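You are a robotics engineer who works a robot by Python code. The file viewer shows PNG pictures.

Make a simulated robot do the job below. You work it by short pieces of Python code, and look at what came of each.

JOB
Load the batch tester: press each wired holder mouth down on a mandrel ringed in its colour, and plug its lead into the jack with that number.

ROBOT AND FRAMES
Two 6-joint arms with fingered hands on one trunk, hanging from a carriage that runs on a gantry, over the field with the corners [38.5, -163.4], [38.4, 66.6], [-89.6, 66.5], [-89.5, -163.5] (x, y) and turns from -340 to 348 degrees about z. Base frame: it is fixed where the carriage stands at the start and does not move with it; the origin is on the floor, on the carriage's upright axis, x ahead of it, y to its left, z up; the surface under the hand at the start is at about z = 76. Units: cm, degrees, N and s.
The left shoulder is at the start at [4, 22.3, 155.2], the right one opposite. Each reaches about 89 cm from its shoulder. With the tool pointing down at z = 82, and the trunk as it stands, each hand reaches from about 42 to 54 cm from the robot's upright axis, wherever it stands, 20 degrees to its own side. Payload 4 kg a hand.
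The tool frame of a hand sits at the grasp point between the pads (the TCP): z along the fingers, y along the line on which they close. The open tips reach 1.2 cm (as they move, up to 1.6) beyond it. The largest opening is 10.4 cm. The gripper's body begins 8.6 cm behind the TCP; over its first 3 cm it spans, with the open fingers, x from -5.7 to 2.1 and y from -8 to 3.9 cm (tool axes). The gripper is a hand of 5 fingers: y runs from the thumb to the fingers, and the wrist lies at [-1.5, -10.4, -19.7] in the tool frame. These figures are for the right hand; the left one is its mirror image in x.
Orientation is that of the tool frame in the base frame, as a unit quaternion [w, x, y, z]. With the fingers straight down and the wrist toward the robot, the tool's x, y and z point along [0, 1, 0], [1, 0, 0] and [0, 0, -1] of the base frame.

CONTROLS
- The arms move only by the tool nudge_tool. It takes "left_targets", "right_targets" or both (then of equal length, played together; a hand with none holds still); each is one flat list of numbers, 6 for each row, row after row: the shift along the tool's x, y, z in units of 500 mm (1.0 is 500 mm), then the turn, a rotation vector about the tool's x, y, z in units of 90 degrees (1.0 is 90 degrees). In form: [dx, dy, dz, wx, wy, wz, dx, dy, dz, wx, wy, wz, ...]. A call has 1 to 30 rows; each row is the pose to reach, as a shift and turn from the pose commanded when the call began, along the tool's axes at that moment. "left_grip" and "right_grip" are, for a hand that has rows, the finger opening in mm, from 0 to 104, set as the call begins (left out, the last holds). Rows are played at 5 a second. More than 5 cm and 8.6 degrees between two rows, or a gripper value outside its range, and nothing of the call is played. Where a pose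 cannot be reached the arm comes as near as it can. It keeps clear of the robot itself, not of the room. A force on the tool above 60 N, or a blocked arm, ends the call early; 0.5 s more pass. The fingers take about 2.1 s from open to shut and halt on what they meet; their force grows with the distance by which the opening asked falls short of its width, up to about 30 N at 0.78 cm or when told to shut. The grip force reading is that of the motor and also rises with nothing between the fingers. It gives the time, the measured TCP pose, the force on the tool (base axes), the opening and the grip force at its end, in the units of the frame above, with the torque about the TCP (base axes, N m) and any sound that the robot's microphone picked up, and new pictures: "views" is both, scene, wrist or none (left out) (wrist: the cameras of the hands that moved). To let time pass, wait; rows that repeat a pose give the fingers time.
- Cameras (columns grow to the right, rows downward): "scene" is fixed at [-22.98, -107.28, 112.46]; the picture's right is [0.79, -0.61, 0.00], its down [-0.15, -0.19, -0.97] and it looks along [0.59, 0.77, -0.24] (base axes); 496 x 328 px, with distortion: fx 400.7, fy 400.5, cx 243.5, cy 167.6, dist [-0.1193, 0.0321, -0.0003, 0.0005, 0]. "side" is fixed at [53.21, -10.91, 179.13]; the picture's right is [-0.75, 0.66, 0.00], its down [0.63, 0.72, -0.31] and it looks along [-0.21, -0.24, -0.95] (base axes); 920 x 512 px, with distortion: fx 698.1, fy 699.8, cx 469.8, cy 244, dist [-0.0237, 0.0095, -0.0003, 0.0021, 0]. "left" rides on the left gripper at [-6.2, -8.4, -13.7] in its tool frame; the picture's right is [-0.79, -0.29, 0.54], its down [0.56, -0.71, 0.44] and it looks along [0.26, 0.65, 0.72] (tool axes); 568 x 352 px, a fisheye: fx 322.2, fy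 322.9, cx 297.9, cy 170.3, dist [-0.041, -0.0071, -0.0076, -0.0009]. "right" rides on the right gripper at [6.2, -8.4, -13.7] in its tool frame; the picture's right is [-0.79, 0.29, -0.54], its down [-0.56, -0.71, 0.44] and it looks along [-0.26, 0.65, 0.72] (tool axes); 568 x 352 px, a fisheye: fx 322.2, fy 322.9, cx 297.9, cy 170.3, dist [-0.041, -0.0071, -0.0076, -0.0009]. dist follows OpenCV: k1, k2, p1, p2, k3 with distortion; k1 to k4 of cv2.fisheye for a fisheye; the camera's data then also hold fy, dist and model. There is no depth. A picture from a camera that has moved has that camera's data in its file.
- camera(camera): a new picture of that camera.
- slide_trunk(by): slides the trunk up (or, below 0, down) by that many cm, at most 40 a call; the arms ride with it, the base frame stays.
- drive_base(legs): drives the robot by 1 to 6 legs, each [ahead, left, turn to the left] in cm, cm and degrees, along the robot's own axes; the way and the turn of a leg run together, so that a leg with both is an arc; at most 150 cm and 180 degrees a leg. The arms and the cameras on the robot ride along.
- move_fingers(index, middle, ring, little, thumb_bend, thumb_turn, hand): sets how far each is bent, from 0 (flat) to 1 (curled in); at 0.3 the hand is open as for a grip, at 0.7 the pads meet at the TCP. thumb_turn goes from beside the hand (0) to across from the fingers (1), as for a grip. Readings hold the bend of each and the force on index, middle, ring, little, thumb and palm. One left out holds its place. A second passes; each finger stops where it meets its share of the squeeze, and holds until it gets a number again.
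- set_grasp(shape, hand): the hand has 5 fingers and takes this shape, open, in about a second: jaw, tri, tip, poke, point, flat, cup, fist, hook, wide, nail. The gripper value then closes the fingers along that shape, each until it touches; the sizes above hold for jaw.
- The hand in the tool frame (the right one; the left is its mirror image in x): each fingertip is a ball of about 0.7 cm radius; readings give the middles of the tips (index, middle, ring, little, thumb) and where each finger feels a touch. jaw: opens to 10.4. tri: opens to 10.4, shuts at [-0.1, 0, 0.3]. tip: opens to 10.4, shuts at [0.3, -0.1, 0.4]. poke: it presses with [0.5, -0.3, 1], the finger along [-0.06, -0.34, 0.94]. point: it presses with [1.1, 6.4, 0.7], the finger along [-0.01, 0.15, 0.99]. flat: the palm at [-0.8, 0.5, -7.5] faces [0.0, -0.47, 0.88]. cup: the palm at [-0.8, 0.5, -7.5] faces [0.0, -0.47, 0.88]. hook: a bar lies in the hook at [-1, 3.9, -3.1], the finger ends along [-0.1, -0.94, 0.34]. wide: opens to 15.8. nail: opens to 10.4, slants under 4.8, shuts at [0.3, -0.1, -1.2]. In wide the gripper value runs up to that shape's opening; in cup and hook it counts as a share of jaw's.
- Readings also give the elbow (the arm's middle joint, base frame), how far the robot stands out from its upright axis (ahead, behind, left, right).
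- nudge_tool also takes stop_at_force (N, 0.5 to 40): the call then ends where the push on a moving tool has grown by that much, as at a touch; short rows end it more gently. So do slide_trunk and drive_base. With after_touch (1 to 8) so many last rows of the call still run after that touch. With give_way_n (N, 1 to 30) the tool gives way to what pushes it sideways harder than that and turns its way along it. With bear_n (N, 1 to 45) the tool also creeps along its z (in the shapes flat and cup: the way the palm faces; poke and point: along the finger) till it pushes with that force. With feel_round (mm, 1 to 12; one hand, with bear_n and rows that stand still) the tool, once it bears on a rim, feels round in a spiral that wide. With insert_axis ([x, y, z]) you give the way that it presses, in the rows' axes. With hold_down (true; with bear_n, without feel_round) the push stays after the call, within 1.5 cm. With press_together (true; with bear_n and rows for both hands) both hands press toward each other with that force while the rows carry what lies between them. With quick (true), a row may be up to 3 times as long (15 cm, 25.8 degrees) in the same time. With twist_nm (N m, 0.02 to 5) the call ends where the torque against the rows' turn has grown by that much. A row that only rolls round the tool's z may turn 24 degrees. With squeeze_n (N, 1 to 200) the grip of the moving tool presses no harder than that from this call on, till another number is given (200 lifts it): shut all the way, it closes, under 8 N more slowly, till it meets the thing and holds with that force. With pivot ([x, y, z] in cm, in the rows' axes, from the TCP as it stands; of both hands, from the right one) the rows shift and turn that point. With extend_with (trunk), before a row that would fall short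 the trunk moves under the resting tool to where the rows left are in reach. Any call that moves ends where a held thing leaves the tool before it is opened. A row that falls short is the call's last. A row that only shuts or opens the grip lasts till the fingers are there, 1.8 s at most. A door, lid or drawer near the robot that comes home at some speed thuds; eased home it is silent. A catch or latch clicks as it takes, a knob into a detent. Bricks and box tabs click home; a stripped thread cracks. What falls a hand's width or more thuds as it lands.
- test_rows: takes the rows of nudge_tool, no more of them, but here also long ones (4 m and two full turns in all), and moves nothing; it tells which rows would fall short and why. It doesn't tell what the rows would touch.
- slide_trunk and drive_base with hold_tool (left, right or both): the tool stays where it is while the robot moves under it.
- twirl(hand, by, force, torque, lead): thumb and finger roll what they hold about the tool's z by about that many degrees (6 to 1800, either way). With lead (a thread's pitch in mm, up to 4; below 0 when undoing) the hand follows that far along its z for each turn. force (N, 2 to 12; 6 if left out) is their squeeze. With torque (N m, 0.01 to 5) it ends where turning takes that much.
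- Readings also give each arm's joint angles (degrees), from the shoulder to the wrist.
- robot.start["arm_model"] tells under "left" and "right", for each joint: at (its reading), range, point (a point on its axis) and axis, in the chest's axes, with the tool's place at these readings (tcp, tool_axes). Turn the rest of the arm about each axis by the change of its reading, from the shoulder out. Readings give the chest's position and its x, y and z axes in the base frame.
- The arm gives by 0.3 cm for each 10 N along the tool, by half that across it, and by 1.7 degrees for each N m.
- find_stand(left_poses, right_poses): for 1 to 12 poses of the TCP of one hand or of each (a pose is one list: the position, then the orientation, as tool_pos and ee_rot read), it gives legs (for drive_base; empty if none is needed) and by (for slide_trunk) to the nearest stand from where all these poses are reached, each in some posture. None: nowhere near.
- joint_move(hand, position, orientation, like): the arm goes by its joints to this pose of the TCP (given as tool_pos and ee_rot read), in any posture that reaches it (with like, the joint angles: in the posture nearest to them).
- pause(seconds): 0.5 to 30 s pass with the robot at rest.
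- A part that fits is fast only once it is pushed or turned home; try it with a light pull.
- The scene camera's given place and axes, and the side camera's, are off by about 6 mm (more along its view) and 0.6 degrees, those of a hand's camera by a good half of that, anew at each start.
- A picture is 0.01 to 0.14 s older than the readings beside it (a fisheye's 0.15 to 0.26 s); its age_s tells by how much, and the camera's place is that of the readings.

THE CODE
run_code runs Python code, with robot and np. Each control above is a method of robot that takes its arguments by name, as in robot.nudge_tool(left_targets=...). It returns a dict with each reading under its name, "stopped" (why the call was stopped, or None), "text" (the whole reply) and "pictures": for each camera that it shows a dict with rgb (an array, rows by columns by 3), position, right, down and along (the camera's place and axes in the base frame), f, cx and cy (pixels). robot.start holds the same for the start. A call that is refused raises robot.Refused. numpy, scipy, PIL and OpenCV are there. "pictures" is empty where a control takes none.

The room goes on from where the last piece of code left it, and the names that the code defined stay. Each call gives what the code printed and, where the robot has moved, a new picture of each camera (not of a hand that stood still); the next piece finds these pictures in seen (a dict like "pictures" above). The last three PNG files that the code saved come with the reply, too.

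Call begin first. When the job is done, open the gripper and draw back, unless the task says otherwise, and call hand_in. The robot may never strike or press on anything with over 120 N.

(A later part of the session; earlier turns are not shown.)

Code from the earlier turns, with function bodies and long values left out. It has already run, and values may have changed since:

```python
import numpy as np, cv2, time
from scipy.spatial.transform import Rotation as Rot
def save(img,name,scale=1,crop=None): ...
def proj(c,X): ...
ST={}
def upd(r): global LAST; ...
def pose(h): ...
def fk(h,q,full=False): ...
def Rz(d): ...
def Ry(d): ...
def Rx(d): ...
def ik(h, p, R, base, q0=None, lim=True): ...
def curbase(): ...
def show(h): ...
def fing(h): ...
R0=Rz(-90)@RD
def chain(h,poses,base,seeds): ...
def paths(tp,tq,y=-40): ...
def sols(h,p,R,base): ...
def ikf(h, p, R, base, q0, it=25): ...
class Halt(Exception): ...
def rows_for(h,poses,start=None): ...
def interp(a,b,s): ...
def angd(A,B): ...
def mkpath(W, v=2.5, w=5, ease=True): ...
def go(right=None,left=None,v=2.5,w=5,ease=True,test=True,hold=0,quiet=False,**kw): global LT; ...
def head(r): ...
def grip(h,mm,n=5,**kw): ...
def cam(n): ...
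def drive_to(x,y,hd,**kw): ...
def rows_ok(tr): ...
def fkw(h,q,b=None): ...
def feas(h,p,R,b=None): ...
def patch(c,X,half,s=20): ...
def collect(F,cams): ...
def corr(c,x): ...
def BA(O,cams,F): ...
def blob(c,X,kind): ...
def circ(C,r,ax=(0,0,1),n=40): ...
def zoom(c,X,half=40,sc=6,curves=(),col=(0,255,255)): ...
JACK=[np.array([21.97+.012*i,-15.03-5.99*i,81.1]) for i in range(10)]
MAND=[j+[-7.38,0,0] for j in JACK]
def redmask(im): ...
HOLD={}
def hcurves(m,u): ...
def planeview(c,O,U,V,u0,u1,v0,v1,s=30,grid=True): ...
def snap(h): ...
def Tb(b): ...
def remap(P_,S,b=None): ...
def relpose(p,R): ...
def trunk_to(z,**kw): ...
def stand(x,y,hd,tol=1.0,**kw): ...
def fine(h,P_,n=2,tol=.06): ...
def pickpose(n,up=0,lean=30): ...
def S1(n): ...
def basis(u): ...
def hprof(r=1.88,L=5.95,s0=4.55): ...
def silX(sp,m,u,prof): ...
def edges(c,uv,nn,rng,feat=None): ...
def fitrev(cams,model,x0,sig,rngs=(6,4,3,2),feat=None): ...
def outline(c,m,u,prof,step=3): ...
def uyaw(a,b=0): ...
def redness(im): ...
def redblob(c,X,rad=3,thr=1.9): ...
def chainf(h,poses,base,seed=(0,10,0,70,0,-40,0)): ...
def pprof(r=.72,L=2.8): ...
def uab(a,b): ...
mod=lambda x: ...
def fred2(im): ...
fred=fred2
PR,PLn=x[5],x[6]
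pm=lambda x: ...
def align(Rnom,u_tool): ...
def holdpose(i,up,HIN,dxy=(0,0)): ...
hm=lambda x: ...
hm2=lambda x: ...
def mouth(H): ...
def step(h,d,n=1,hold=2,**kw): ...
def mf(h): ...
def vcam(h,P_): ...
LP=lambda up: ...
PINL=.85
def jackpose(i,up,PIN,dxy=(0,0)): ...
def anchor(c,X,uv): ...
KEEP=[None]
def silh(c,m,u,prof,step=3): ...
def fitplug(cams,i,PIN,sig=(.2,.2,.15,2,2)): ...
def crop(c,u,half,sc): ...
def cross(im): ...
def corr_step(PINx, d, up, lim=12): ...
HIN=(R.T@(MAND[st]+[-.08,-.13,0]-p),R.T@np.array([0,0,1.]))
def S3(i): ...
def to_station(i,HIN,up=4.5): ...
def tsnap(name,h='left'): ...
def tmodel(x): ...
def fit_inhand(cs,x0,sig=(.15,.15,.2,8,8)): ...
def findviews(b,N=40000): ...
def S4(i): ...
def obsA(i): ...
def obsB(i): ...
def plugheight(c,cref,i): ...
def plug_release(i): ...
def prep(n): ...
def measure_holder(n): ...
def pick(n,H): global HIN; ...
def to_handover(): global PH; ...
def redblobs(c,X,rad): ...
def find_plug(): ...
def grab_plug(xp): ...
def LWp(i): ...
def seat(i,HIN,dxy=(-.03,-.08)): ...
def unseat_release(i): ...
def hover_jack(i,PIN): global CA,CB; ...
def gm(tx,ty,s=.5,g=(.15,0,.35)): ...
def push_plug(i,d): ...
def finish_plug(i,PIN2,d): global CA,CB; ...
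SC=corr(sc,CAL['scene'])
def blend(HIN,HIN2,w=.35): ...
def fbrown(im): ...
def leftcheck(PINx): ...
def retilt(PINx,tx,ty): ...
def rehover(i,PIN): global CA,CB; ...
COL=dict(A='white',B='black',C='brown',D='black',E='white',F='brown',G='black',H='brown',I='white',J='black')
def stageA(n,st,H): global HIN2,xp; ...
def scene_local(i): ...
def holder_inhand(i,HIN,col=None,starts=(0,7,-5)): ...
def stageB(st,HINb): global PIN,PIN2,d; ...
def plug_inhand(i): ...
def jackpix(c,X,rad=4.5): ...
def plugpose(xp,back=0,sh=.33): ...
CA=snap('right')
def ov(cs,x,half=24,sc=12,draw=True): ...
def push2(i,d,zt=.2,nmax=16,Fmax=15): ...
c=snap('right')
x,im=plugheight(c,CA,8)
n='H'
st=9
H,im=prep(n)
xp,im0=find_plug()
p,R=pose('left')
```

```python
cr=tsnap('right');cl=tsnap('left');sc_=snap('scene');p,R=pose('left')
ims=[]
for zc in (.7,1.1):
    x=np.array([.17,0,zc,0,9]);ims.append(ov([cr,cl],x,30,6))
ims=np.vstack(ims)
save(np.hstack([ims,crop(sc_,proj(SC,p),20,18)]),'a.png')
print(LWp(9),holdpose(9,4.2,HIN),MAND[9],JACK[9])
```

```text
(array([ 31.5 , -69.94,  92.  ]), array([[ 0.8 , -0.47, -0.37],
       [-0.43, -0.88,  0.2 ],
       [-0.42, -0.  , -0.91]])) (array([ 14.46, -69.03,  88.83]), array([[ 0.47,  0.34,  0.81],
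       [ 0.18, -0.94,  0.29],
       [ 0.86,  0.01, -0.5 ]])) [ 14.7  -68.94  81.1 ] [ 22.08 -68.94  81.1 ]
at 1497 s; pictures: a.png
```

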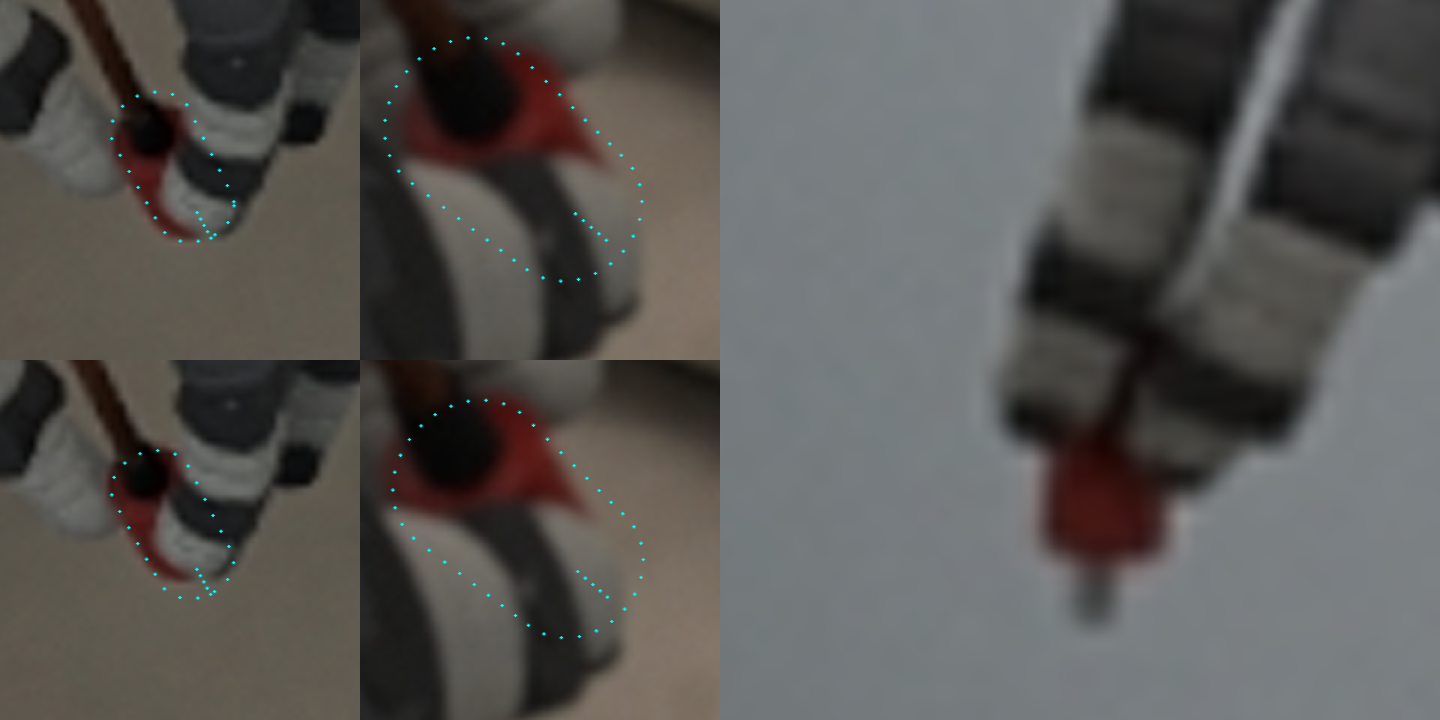

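```python
to_station(st,HIN,4.2);HIN2,im2=holder_inhand(st,HIN,COL[n]);print(HIN,HIN2);save(im2,'b.png')
print(ST['left_fingertips'],ST['left_finger forces'],ST['right_finger forces'])
```

```text
0 [ 0.11  0.11 -0.13  3.53  1.76] 0.49
   7 [ 0.09  0.09 -0.14  2.51  4.91] 0.38
   -5 [ 0.1   0.1  -0.13  3.01  2.9 ] 0.43
holder fit [ 0.09  0.09 -0.14  2.51  4.91] mouth [-0.19  0.24 -0.12] 0.38
(array([-2.93, -0.03,  1.99]), array([ 0.86,  0.01, -0.5 ])) (array([-3.08, -0.31,  2.39]), array([ 0.88,  0.1 , -0.46]))
[[-0.53, 1.03, 0.32], [0.99, 1.09, 0.26], [2.64, -0.42, -6.53], [4.32, -0.69, -7.11], [-0.04, -1.11, 0.34]] [7.9, 7.7, 0.0, 0.1, 13.8, 0.0] [10.0, 8.8, 0.1, 0.0, 17.9, 0.0]
at 1506 s; pictures: scene, right, left, side, b.png
```

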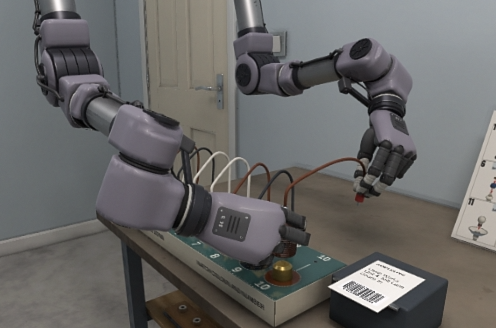

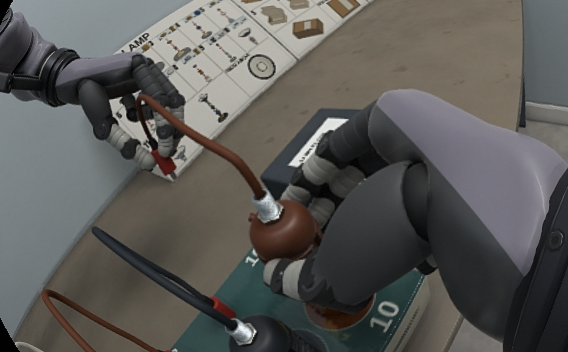

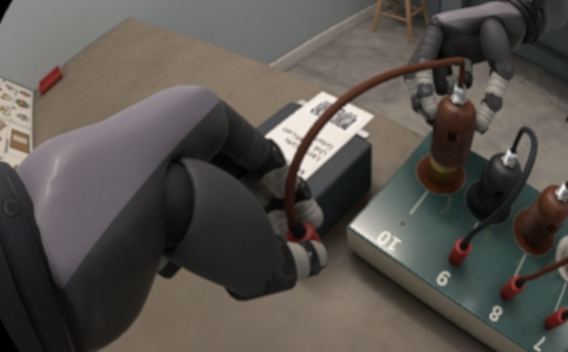

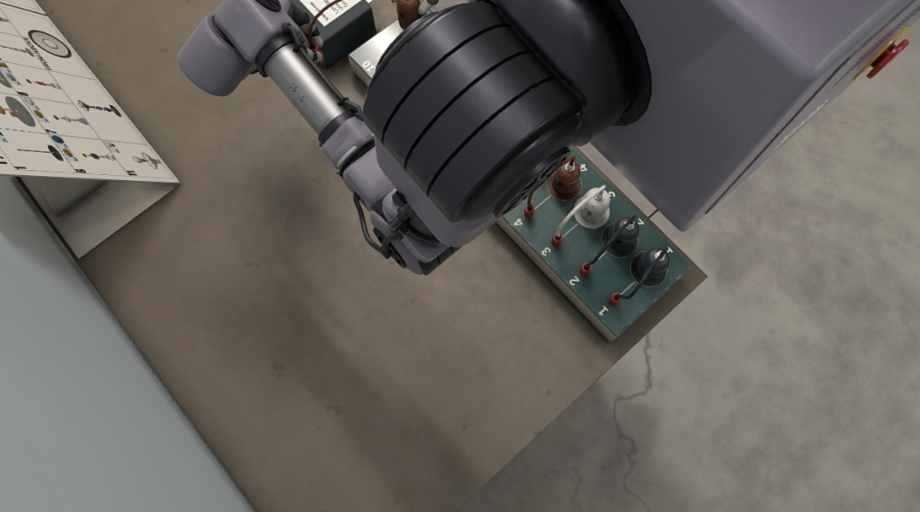

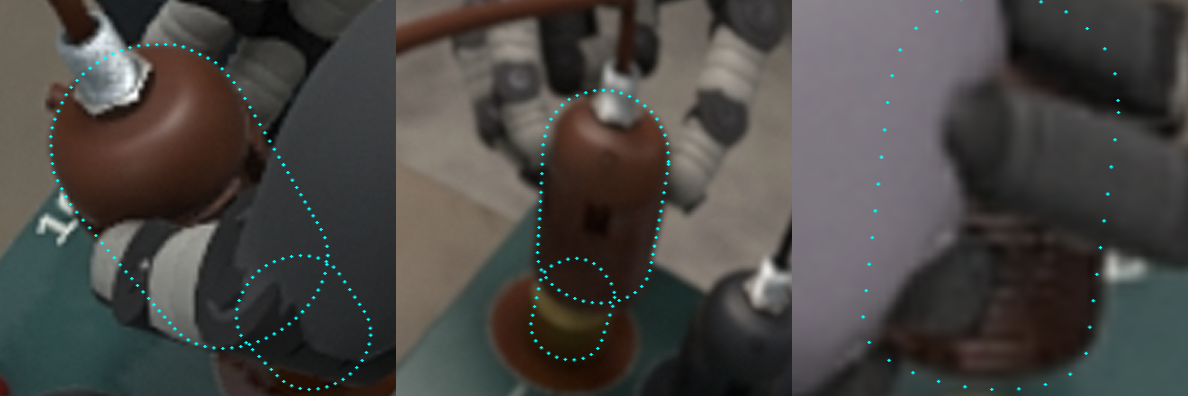

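```python
HINb=blend(HIN,HIN2,.45)
ok=seat(st,HINb);print('seated',ok)
if not ok: raise Halt('not seated')
unseat_release(st)
J=JACK[st]
go(left=(np.array([33,J[1]+3,91.]),Rz(-35)@Ry(25)@R0))
stand(*S4(st)[:3],tol=.7)
go(right=obsB(st),left=(np.array([28,J[1]-.5,87.8]),Rz(-80)@Ry(8)@R0),hold=2);cs=[tsnap('right')]
go(left=(np.array([29,J[1]-.5,87.8]),Rz(0)@Ry(15)@R0),hold=2);cs.append(tsnap('right'))
xi,e,im=fit_inhand(cs,np.array([.3,-.1,.7,3,9]),(.25,.25,.25,6,10));print('in hand',xi,round(e,2))
save(np.vstack([ov(cs,xi,24,10),ov(cs,xi,24,10,draw=False)]),'a.png')
print(ST['left_fingertips'],ST['left_finger forces'])
```

```text
z [2.37 2.05 1.68 1.39 0.92 0.64 0.45 0.19 0.15 0.06]
Fz [ 0.2 -0.2 -0.1  1.8  1.8  6.5  7.5  7.   9.6 15.3]
Flat [0.4 0.3 0.5 1.5 0.9 1.  0.9 0.6 1.  3. ] end xy [-0.03 -0.21] ff [11.9, 9.1, 0.1, 0.0, 21.0, 0.1]
seated True
unloaded [-0.11 -2.32  1.81]
!! left off by 0.37 0.4 
in hand [0.58 0.05 0.67 3.69 8.91] 0.02
[[-0.67, 1.0, 0.28], [0.97, 0.93, 0.31], [2.64, -0.42, -6.53], [4.32, -0.69, -7.11], [0.13, -1.09, 0.23]] [7.5, 9.1, 0.1, 0.0, 13.6, 0.0]
at 1531 s; pictures: scene, right, left, side, a.png
```

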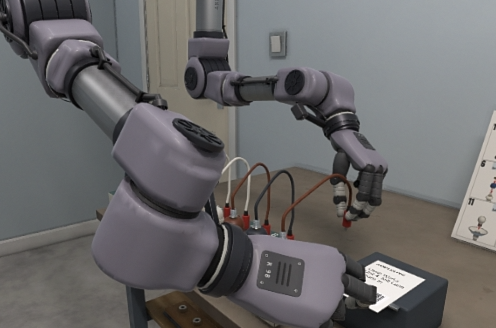

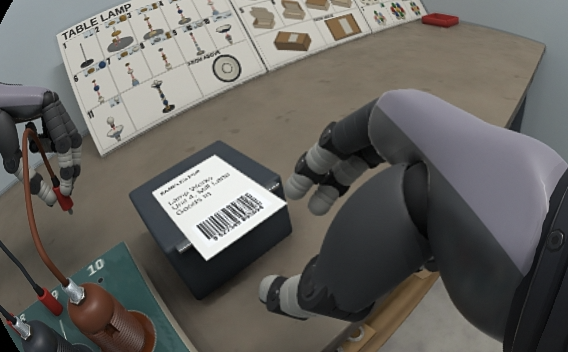

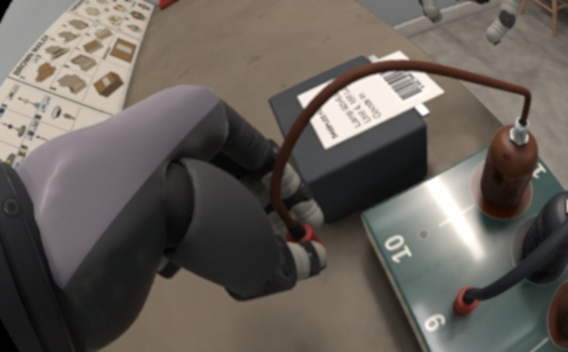

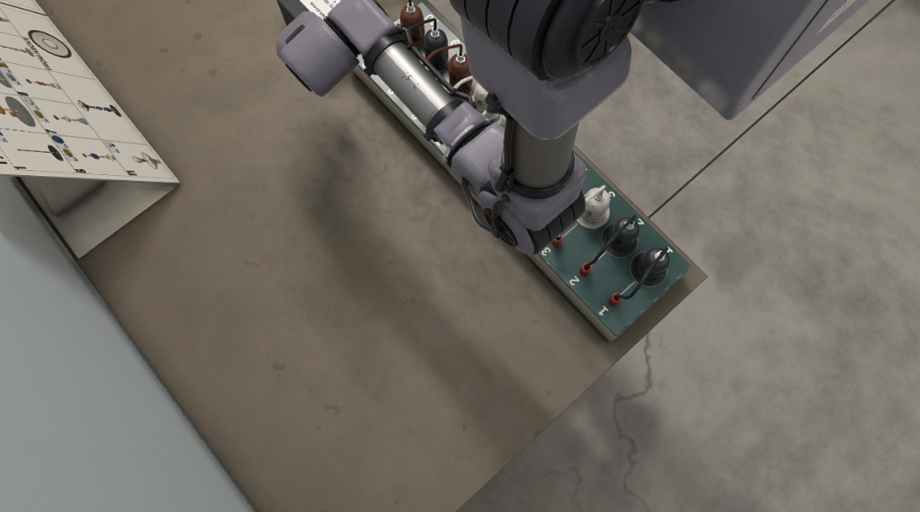

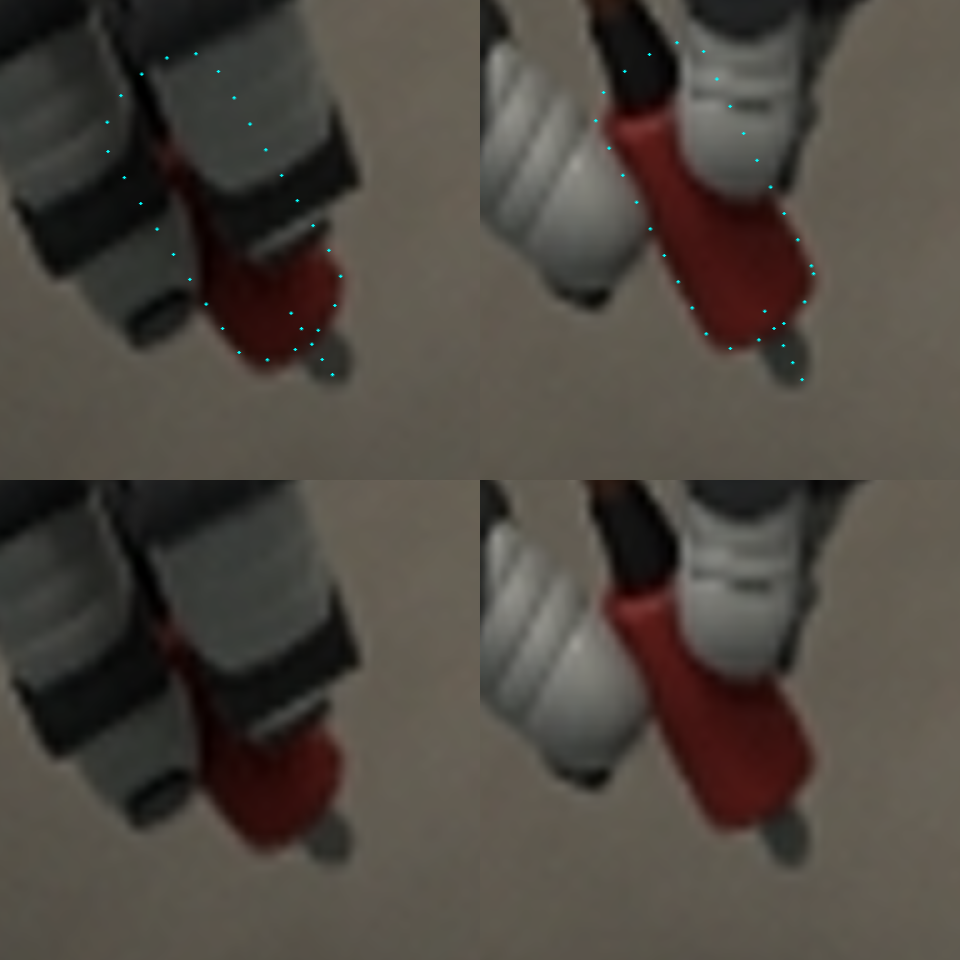

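```python
s=snap('scene');s['T']=pose('left');p,R=pose('left')
u_=redblob(s,p+R@np.array([.3,0,1.6]),1.6,1.9);print(u_)
rows=[]
KEEP[0]=lambda s:(s<1.0)|((s>2.4)&(s<2.66))
xs=[]
for tx,ty in ((9,4),(16,4),(22,4)):
    x_,e_=fitrev(cs,tmodel,np.array([.5,.05,.7,ty,tx]),(.3,.3,.3,.05,.05),feat=fred);print(x_,e_);xs.append(x_)
KEEP[0]=None
for x_ in xs:
    m,u,pr=tmodel(x_)
    rows.append(np.hstack([ov(cs,x_,22,8),zoom(s,p+R@(x_[:3]-.8*u),11,16,[outline(s,m,u,pr),np.array([p+R@(m-t*u) for t in np.linspace(0,PINL,4)])])]))
save(np.vstack(rows),'a.png')
```

```text
[346.   222.88]
[0.58 0.06 0.67 4.   9.  ] 0.01253116388871079
[ 0.5   0.08  0.67  4.   16.  ] 0.11289004034146519
[ 0.42  0.08  0.67  4.   22.  ] 0.15717407519147641
at 1531 s; pictures: a.png
```

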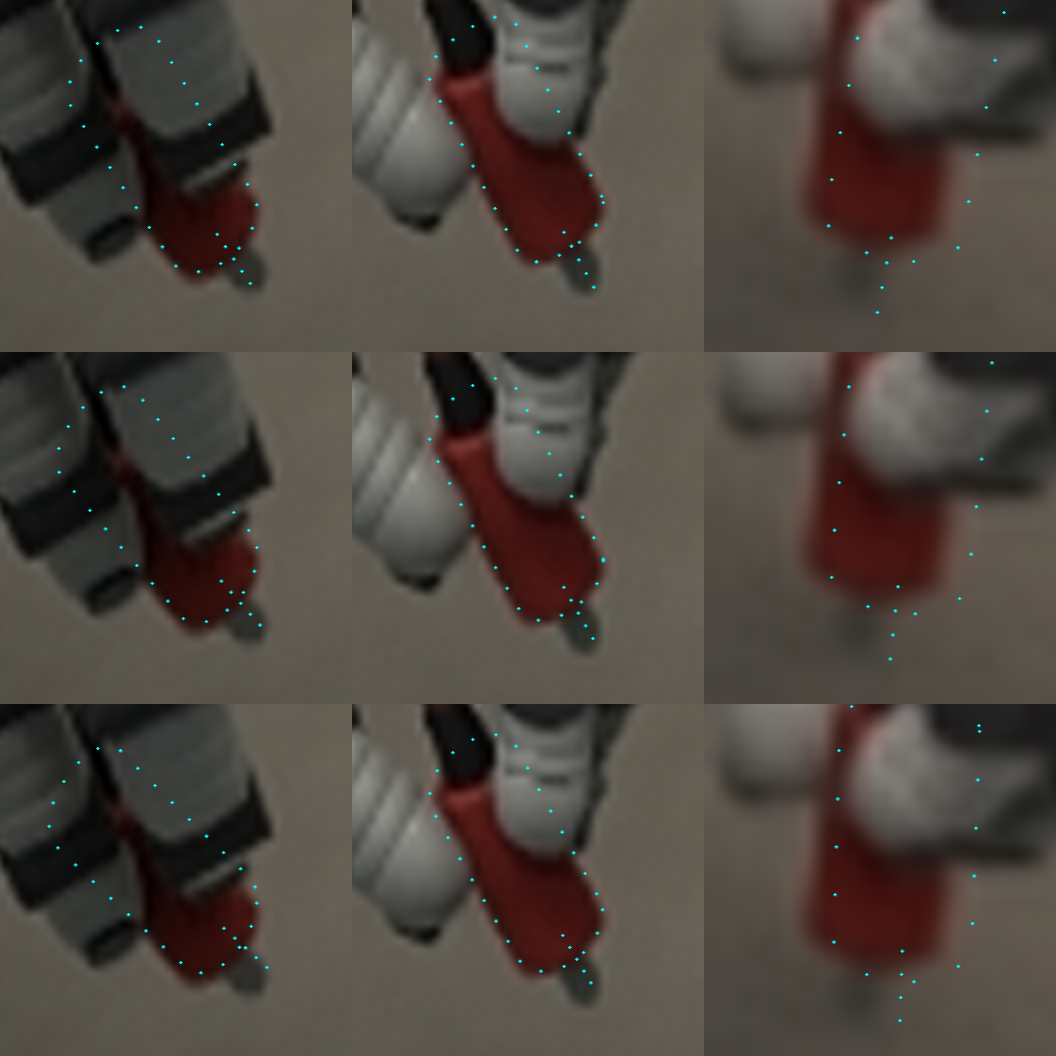

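```python
x=np.array([.4,0.0,.7,4,10]);PIN=(x[:3],tmodel(x)[1])
PIN2,d,im2=hover_jack(9,PIN)
print(PIN2,LAST.get('left_touch'),ST['left_finger forces'],ST['left_fingertips'],mf('left'))
s=snap('scene')
save(np.hstack([im2,crop(s,proj(SC,JACK[9]+[0,0,2.5]),16,12)]),'a.png')
```

```text
anchor [ 0.    0.06 -0.03] anchor [-0.11  0.18 -0.07] 
fit d [-0.09  0.11 -0.07 -0.35 -0.13] tilt [-0.26 -0.21] tip-jack [-0.22  0.21  0.63] 0.19
(array([ 0.28, -0.05,  0.79]), array([-0.18,  0.06, -0.98])) [[-0.3, 0.71, 0.31], [0.68, 0.74, 0.45], None, None, [0.11, -0.55, 0.25]] [5.7, 7.0, 0.0, 0.0, 9.7, 0.0] [[-0.59, 0.95, 0.38], [0.97, 0.93, 0.31], [2.64, -0.42, -6.53], [4.32, -0.69, -7.11], [0.01, -1.23, 0.34]] [ 0.3   0.1  -0.09]
at 1536 s; pictures: scene, right, left, side, a.png
```

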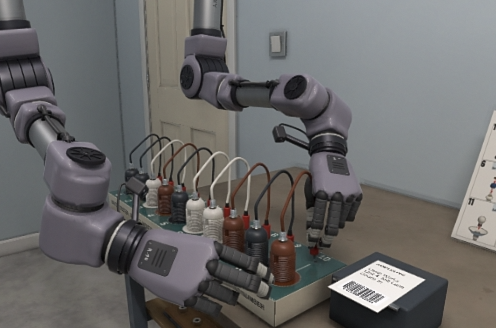

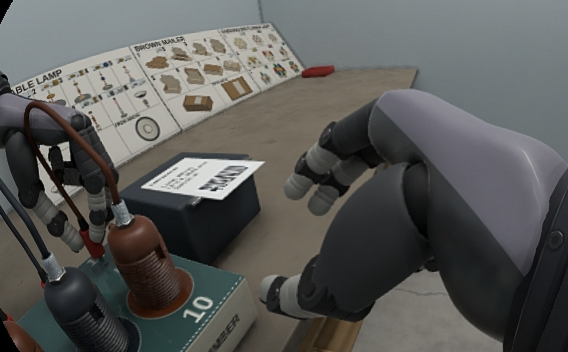

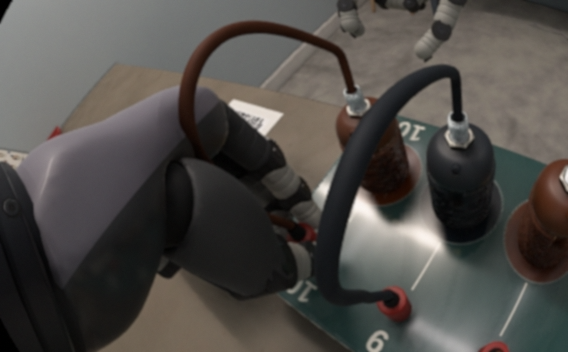

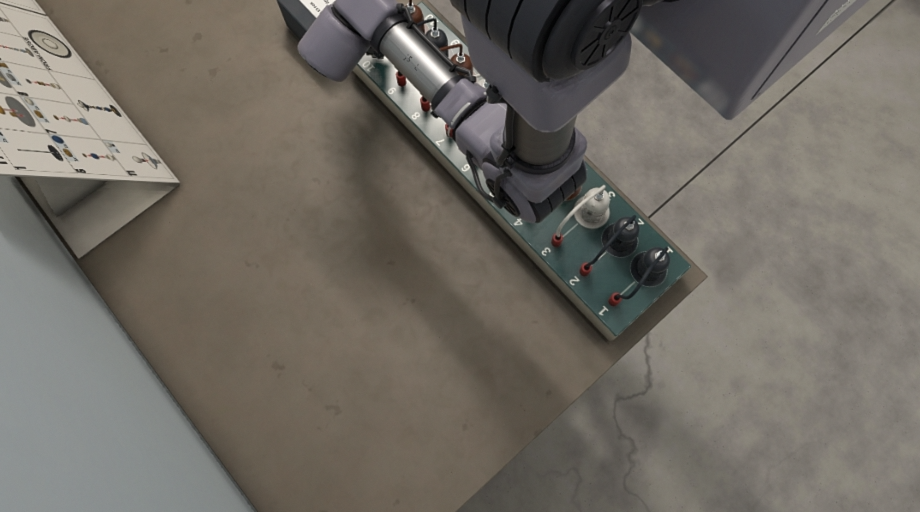

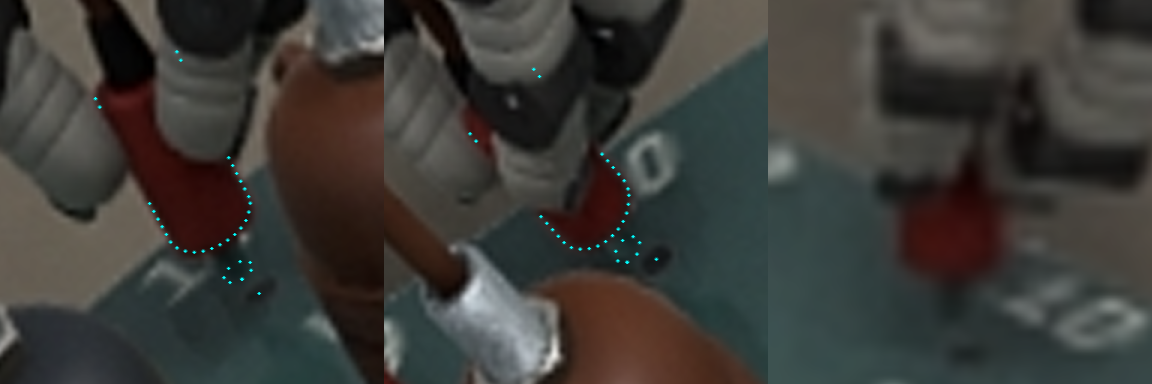

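```python
i=9
step('left',[-d[0],-d[1],.55-d[2]],2,3)
CA=snap('right');go(right=obsB(i),hold=2);CB=snap('right');go(right=obsA(i),hold=2);CA=snap('right')
PIN2,d,im=fitplug([CA,CB],i,PIN2,sig=(.25,.25,.2,1.5,1.5));save(im,'b.png')
if np.hypot(*d[:2])<.25:
    ok=push2(9,d);print(ok)
    c=snap('right');x,im=plugheight(c,CA,9);print(x)
    save(np.hstack([im,crop(snap('scene'),proj(SC,JACK[9]+[0,0,2]),20,12)]),'a.png')
```

```text
anchor [-0.04  0.08 -0.12] anchor [-0.03  0.08 -0.01] 
fit d [-0.27 -0.04 -0.08  0.2   0.11] tilt [-0.05 -0.1 ] tip-jack [-0.26 -0.07  0.65] 0.02
at 1543 s; pictures: scene, side, b.png
```

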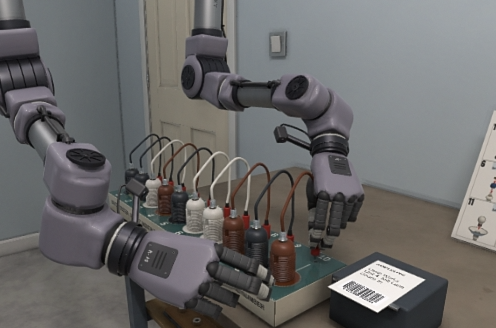

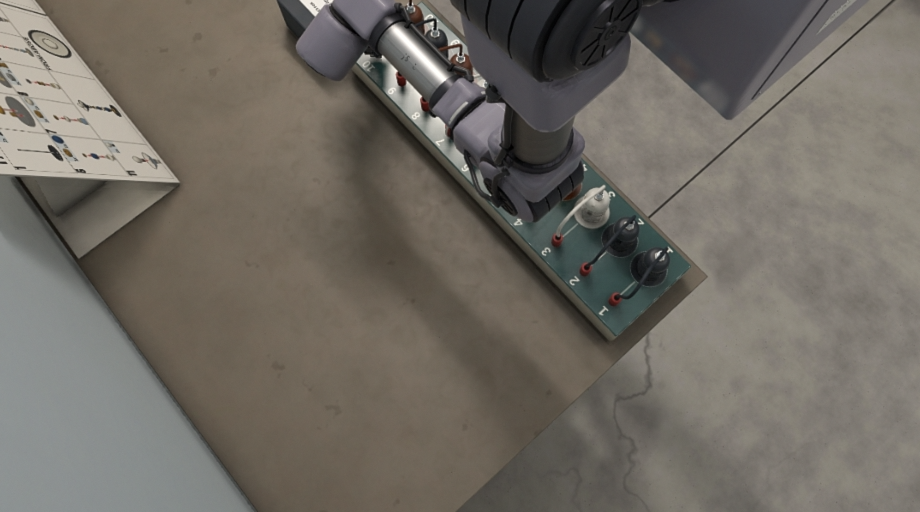

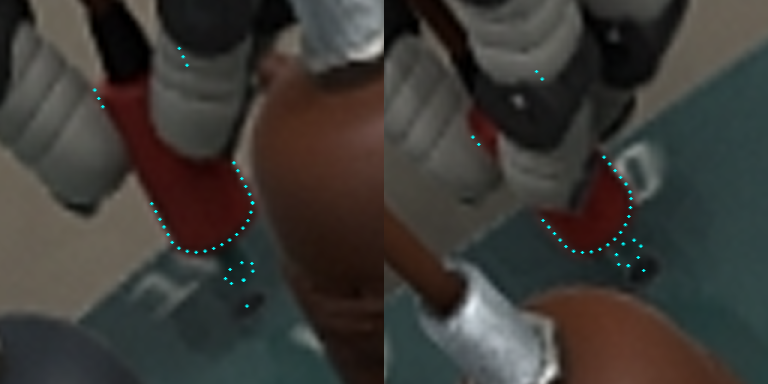

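```python
ss=[snap('scene') for k in range(4)]
s=dict(ss[0]);s['rgb']=np.mean([a['rgb'] for a in ss],0)
u0=proj(SC,JACK[9]+[0,0,.9]);print(u0,np.linalg.norm(JACK[9]-SC['position']),proj(SC,JACK[9]+[0,0,1])-proj(SC,JACK[9]),proj(SC,JACK[9]+[1,0,0])-proj(SC,JACK[9]),proj(SC,JACK[9]+[0,1,0])-proj(SC,JACK[9]))
im=crop(s,u0,12,30);im=np.clip((im-15)*2.6,0,255).astype(np.uint8)
save(im,'a.png')
x0,y0=int(u0[0])-6,int(u0[1])-6
print(x0,y0);print(s['rgb'][y0:y0+15,x0:x0+13,1].round().astype(int))
```

```text
[315.4  257.35] 66.86727254670501 [ 0.23 -5.58] [ 4.13 -1.92] [-4.59 -2.18]
309 251
[[ 60  49  26  19  17  17  17  18  18  18  34  58  68]
 [ 59  46  23  20  19  21  21  21  20  21  42  76  85]
 [ 59  46  25  22  22  22  21  20  18  22  40  54  64]
 [ 60  53  36  27  23  23  23  22  22  23  41  55  59]
 [ 60  58  51  40  28  25  26  27  30  34  44  60  71]
 [ 61  58  54  49  38  30  32  40  52  54  56  69  85]
 [ 60  57  55  49  42  34  36  46  54  72  97 100  86]
 [ 60  56  56  52  42  35  38  49  49  50  58  88  96]
 [ 63  56  57  56  48  41  52  52  48  50  49  54  56]
 [ 65  59  57  57  58  58  56  52  50  53  52  51  52]
 [ 72  67  61  57  59  45  38  40  48  54  51  53  52]
 [ 73  71  68  67  63  55  53  53  58  60  55  58  56]
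 [ 76  74  72  72  68  66  68  67  66  66  64  68  63]
 [122  98  74  71  68  68  69  68  67  66  68  73  71]
 [ 93  77  71  68  65  66  68  68  69  67  68  72  72]]
at 1544 s; pictures: a.png
```

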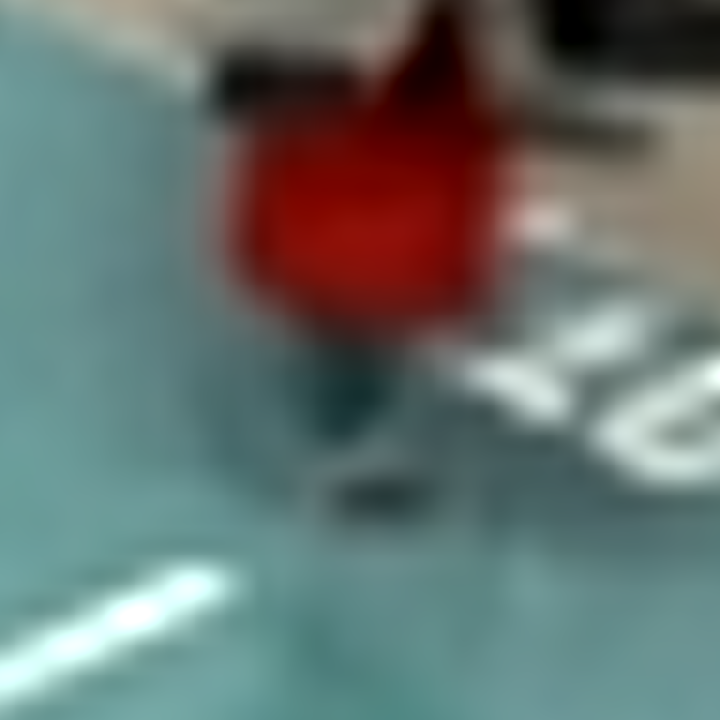

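```python
def scene_pin():
    ss=[snap('scene') for k in range(3)]
    s=dict(ss[0]);s['rgb']=np.mean([a['rgb'] for a in ss],0)
    im=crop(s,u0,12,16);im=np.clip((im-15)*2.6,0,255).astype(np.uint8)
    print(s['rgb'][y0:y0+13,x0:x0+13,1].round().astype(int));return im
p0=pose('left')[0]
step('left',[.27,.04,-.15],2,3);print(pose('left')[0]-p0)
go(right=obsB(i),hold=2);CB=snap('right');go(right=obsA(i),hold=2);CA=snap('right')
PIN2,d,im=fitplug([CA,CB],i,PIN2,sig=(.25,.25,.2,1.5,1.5))
save(np.hstack([im,scene_pin()]),'a.png');print(ST['left_finger forces'],ST['left_fingertips'])
```

```text
[ 0.36  0.07 -0.26]
anchor [ 0.06  0.31 -0.08] anchor [-0.03  0.26  0.05] 
fit d [0.01 0.1  0.07 0.85 0.12] tilt [0.8  0.02] tip-jack [0.16 0.11 0.4 ] 0.07
[[66 62 50 26 19 17 17 15 16 16 16 22 60]
 [66 62 46 23 19 19 20 19 18 18 16 30 79]
 [65 61 45 22 19 21 21 23 22 21 18 31 58]
 [66 62 54 35 25 22 22 24 22 22 21 36 53]
 [66 63 60 52 40 26 22 24 27 25 27 41 64]
 [66 63 58 55 55 35 24 31 48 48 47 58 77]
 [67 63 57 55 67 42 30 36 50 66 85 88 79]
 [67 63 57 56 62 41 31 36 44 47 53 80 88]
 [68 64 57 55 56 45 38 45 47 45 45 49 54]
 [71 68 62 59 58 55 59 53 49 49 52 50 50]
 [75 74 68 62 61 44 39 43 51 54 57 54 52]
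 [74 74 70 66 65 55 53 54 59 63 64 60 61]
 [76 74 72 69 67 63 65 65 66 68 67 66 70]]
[8.5, 9.9, 0.1, 0.0, 13.3, 0.1] [[-0.61, 1.06, 0.38], [0.98, 1.1, 0.41], [2.64, -0.42, -6.53], [4.32, -0.69, -7.11], [-0.03, -1.09, 0.34]]
at 1550 s; pictures: scene, left, side, a.png
```

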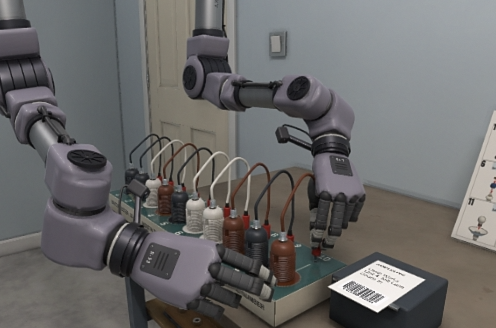

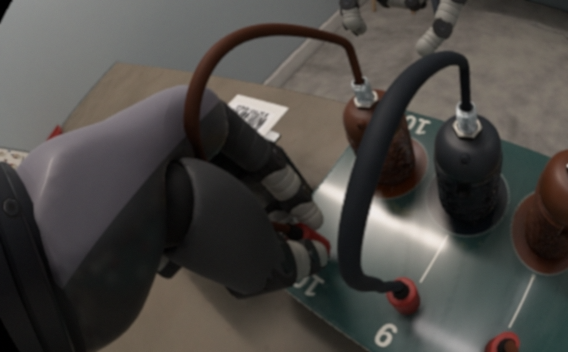

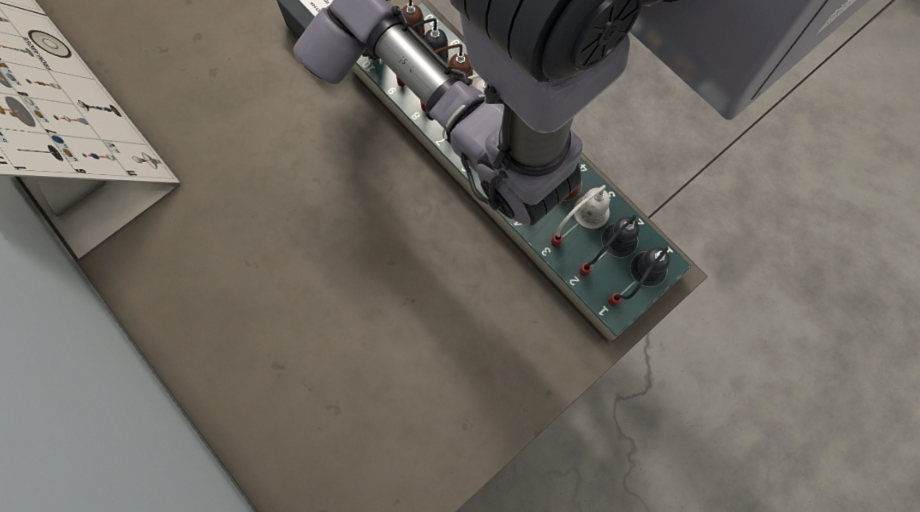

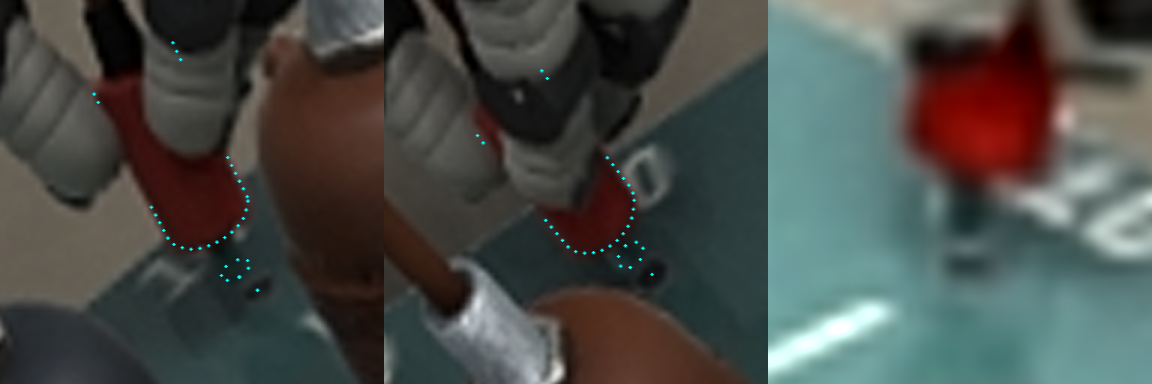

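```python
ok=push2(9,np.array([.12,.08,.42]));print(ok)
c=snap('right');x,im=plugheight(c,CA,9);print(x)
save(np.hstack([im,crop(snap('scene'),proj(SC,JACK[9]+[0,0,2]),20,12)]),'a.png')
```

```text
0.05 [ 0.3 -0.1 -0.4] nan 2.19 [8.4, 9.9, 0.0, 0.0, 13.4, 0.0] None
-0.1 [ 0.7 -0.1  0.6] nan 2.19 [8.4, 10.0, 0.0, 0.0, 13.5, 0.0] None
-0.25 [ 1.5 -0.3  2.9] nan 2.19 [8.2, 10.6, 0.0, 0.1, 14.0, 0.0] None
-0.4 [2.  1.1 4. ] 0.72 2.19 [8.4, 10.2, 0.0, 0.0, 14.7, 0.0] None
-0.55 [1.6 1.  6. ] 0.66 2.12 [8.8, 10.2, 0.0, 0.0, 15.2, 0.1] None
-0.7 [1.7 1.5 8.9] 0.64 2.12 [9.1, 10.3, 0.0, 0.0, 16.5, 0.0] None
-0.85 [ 1.   1.4 10.6] 0.63 2.12 [9.6, 10.4, 0.1, 0.0, 16.6, 0.0] None
-1.0 [ 1.3  1.5 13. ] 0.6 2.12 [10.0, 10.3, 0.0, 0.1, 17.2, 0.1] None
-1.15 [ 2.1  2.2 15.3] 0.58 2.12 [10.4, 10.2, 0.0, 0.0, 18.3, 0.0] None
False
[-0.   -0.03  0.58  4.19 -0.03]
at 1561 s; pictures: scene, left, side, a.png
```

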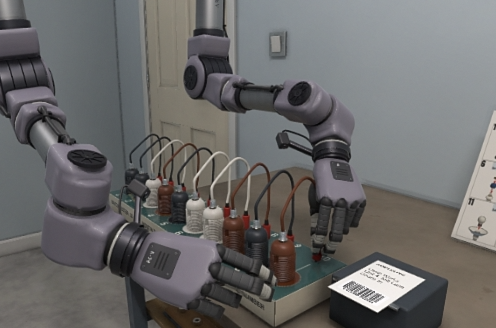

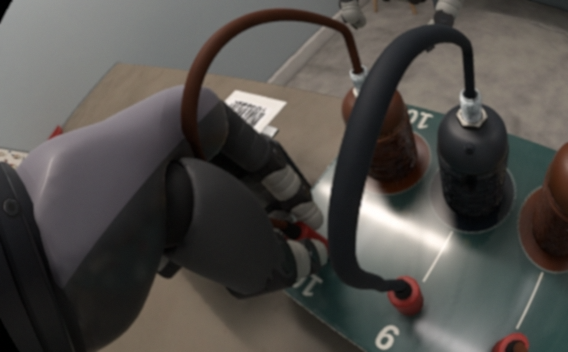

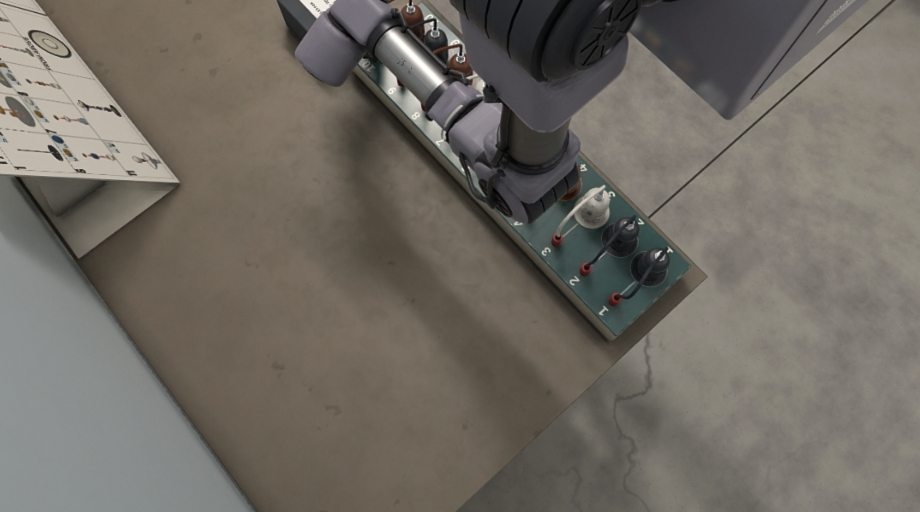

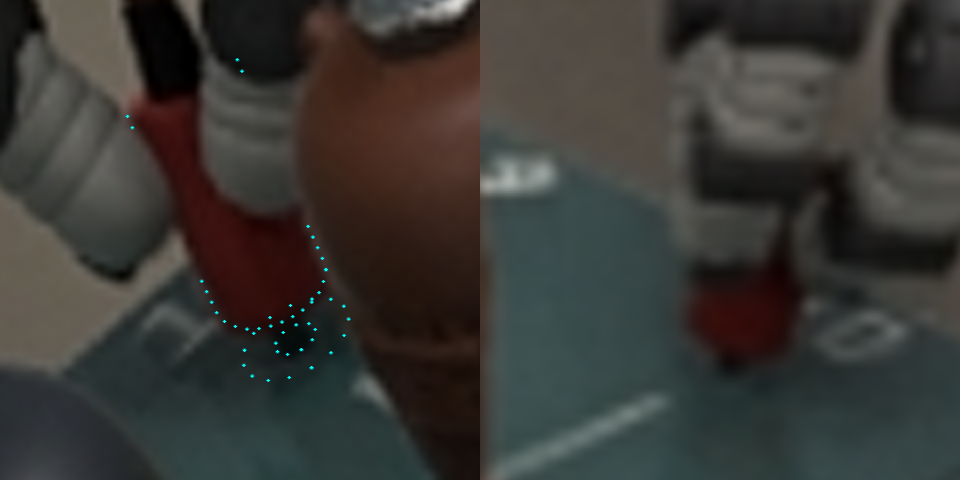

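```python
step('left',[-.15,0,.5],2,3);print(mf('left'),ST['left_finger forces'],ST['left_fingertips'])
CA1=snap('right');x,im=plugheight(CA1,CA,9);print(x)
im2=scene_pin()
go(right=obsB(9),hold=2);CB1=snap('right');go(right=obsA(9),hold=2)
save(np.hstack([cv2.resize(im,(384,384)),zoom(CB1,JACK[9]+[0,0,1.2],32,6),im2]),'a.png')
```

```text
[1.41 1.29 6.66] [9.2, 10.9, 0.0, 0.0, 16.6, 0.0] [[-0.59, 0.98, 0.33], [0.98, 1.1, 0.41], [2.64, -0.42, -6.53], [4.32, -0.69, -7.11], [0.05, -1.02, 0.31]]
[-0.   -0.03  0.56  3.68 -0.03]
[[68 65 67 66 64 67 64 64 62 41 15 33 43]
 [67 65 60 44 44 61 47 34 40 23  8 31 46]
 [67 66 54 28 20 21 18 18 20  8  5 22 42]
 [66 62 57 34 20 16 16 17 16  7  6 10 25]
 [66 62 59 38 20 16 16 16 12 10  9 10 25]
 [65 63 55 34 18 14 13 13 12 11  9 13 48]
 [65 62 53 30 17 14 13 14 13 11 10 14 45]
 [65 60 53 32 18 16 14 14 13 13 12 18 50]
 [66 61 57 47 27 21 16 15 15 14 15 22 41]
 [65 60 55 49 46 30 14 14 17 19 23 34 41]
 [67 61 55 49 50 34 16 17 29 34 38 40 43]
 [68 65 61 54 50 44 38 37 41 37 39 42 44]
 [72 68 64 59 53 53 52 50 45 41 44 49 49]]
!! right off by 0.41 0.1
at 1567 s; pictures: scene, side, a.png
```

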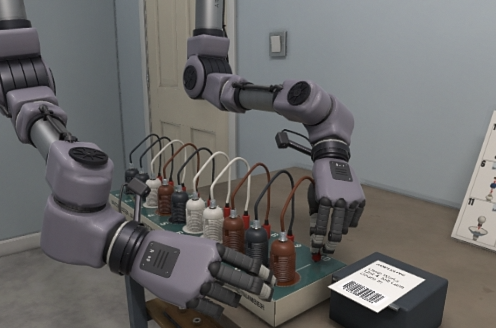

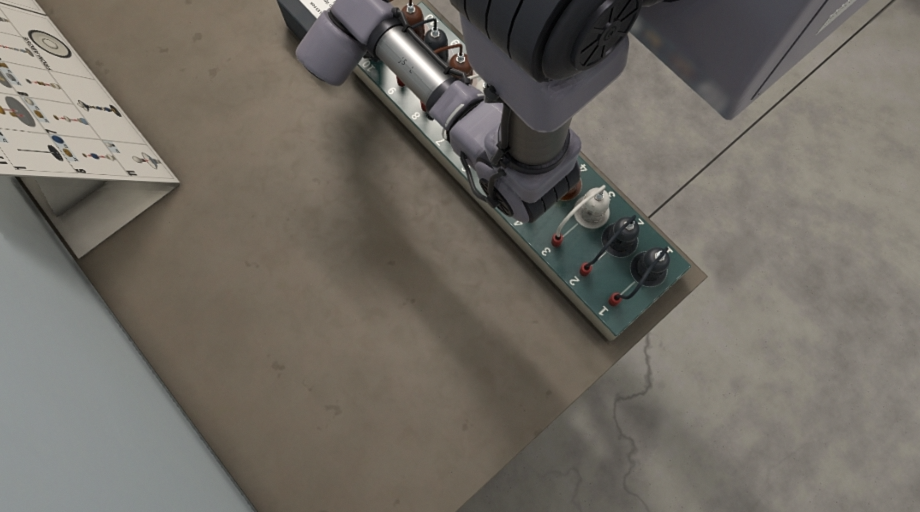

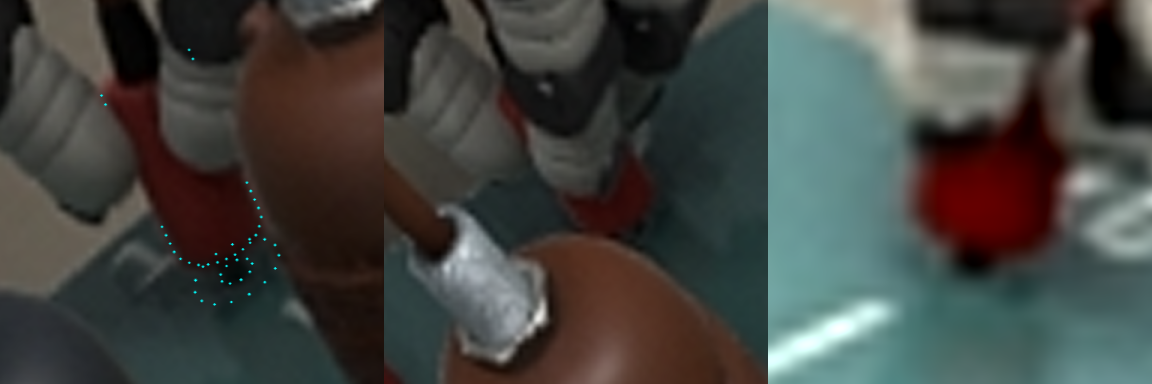

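```python
uj=jackpix(CA,JACK[9]);cA=dict(CA1);cA['position']=anchor(CA,JACK[9],uj)[0]['position']
for k in('right','down','along'): cA[k]=CA[k]
def sc_anch():
    ss=[snap('scene') for k in range(4)];s=dict(ss[0]);s['rgb']=np.mean([a['rgb'] for a in ss],0).astype(np.uint8)
    return anchor(s,JACK[9],np.array([315.15,261.25]))[0]
sA=sc_anch()
def md(x):
    u=uab(x[3],x[4]);return (JACK[9]+[x[0],x[1],0]+u*x[2],u,pprof(PR,PLn))
def leanfit(cams,x0=np.array([0,0,.55,0,0.])):
    KEEP[0]=lambda s:(s<.8)|((s>2.3)&(s<2.66))
    try: x,e=fitrev(cams,md,x0,[.04,.04,.4,10,10],feat=fred)
    finally: KEEP[0]=None
    return x,e
x,e=leanfit([cA,sA]);print(x,e,uab(*x[3:5]))
print(cA['position'],JACK[9]-cA['position'],ST['left_torque'])
def lim(cA,sA,x): return np.hstack([zoom(cA,JACK[9]+[0,0,1.5],30,8,[outline(cA,*md(x)),circ(JACK[9],.27,n=10)]),zoom(sA,JACK[9]+[0,0,1.5],15,16,[outline(sA,*md(x)),circ(JACK[9],.27,n=10)])])
save(np.clip(lim(cA,sA,x)*1.6,0,255).astype(np.uint8),'a.png')
```

```text
[ 0.   -0.    0.53  4.68  2.5 ] 0.05622766015061115 [ 0.04 -0.08  1.  ]
[ -2.08 -61.    95.28] [ 24.15  -7.94 -14.18] [-0.01, -0.05, 0.0]
at 1567 s; pictures: a.png
```

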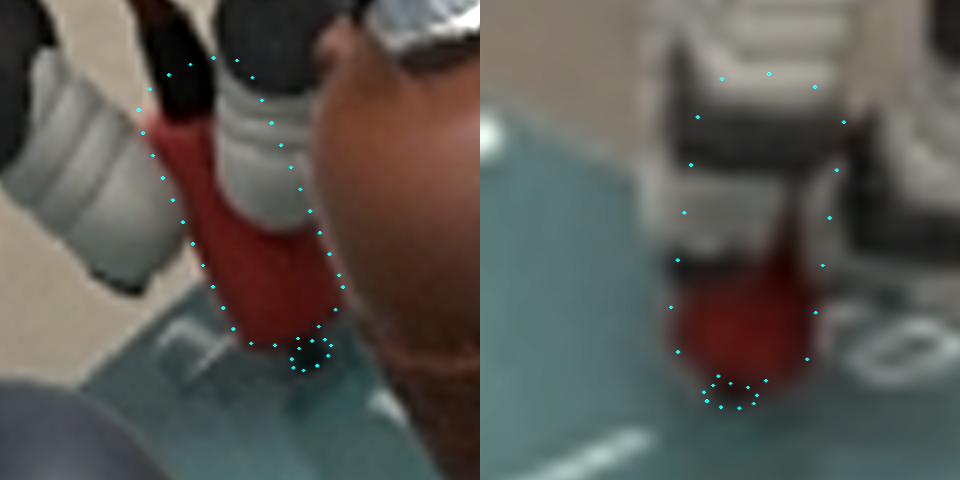

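```python
def swing(uxy,dz=0,n=4):
    p,R=pose('left');u=np.r_[uxy,1.];u/=np.linalg.norm(u)
    rv=np.cross(u,[0,0,1.]);rv*=np.arcsin(np.linalg.norm(rv))/np.linalg.norm(rv)
    piv=JACK[9]+[0,0,-.1];rows=[]
    for k in list(range(1,n+1))+[n]*3:
        Q=Rot.from_rotvec(rv*k/n).as_matrix();dp=piv+Q@(p-piv)-p+[0,0,dz*k/n]
        rows+=list(R.T@dp/50)+list(R.T@rv*k/n/(np.pi/2))
    return upd(robot.nudge_tool(left_targets=[float(v) for v in rows]))
swing([.06,-.10],.1);print(mf('left'),ST['left_finger forces'],ST['left_torque'])
CAr=CA
def viewA():
    c=snap('right');uj=jackpix(CAr,JACK[9]);c['position']=anchor(CAr,JACK[9],uj)[0]['position']
    for k in('right','down','along'): c[k]=CAr[k]
    return c
cA=viewA();sA=sc_anch();x,e=leanfit([cA,sA]);print(x,e,uab(*x[3:5]))
save(np.clip(lim(cA,sA,x)*1.6,0,255).astype(np.uint8),'a.png')
```

```text
[ 1.2  -0.69  1.93] [8.7, 12.1, 0.1, 0.1, 15.1, 0.0] [-0.02, -0.01, 0.02]
[ 0.01  0.09  0.55 -1.64  4.82] 0.16067793124971522 [0.08 0.03 1.  ]
at 1568 s; pictures: scene, left, side, a.png
```

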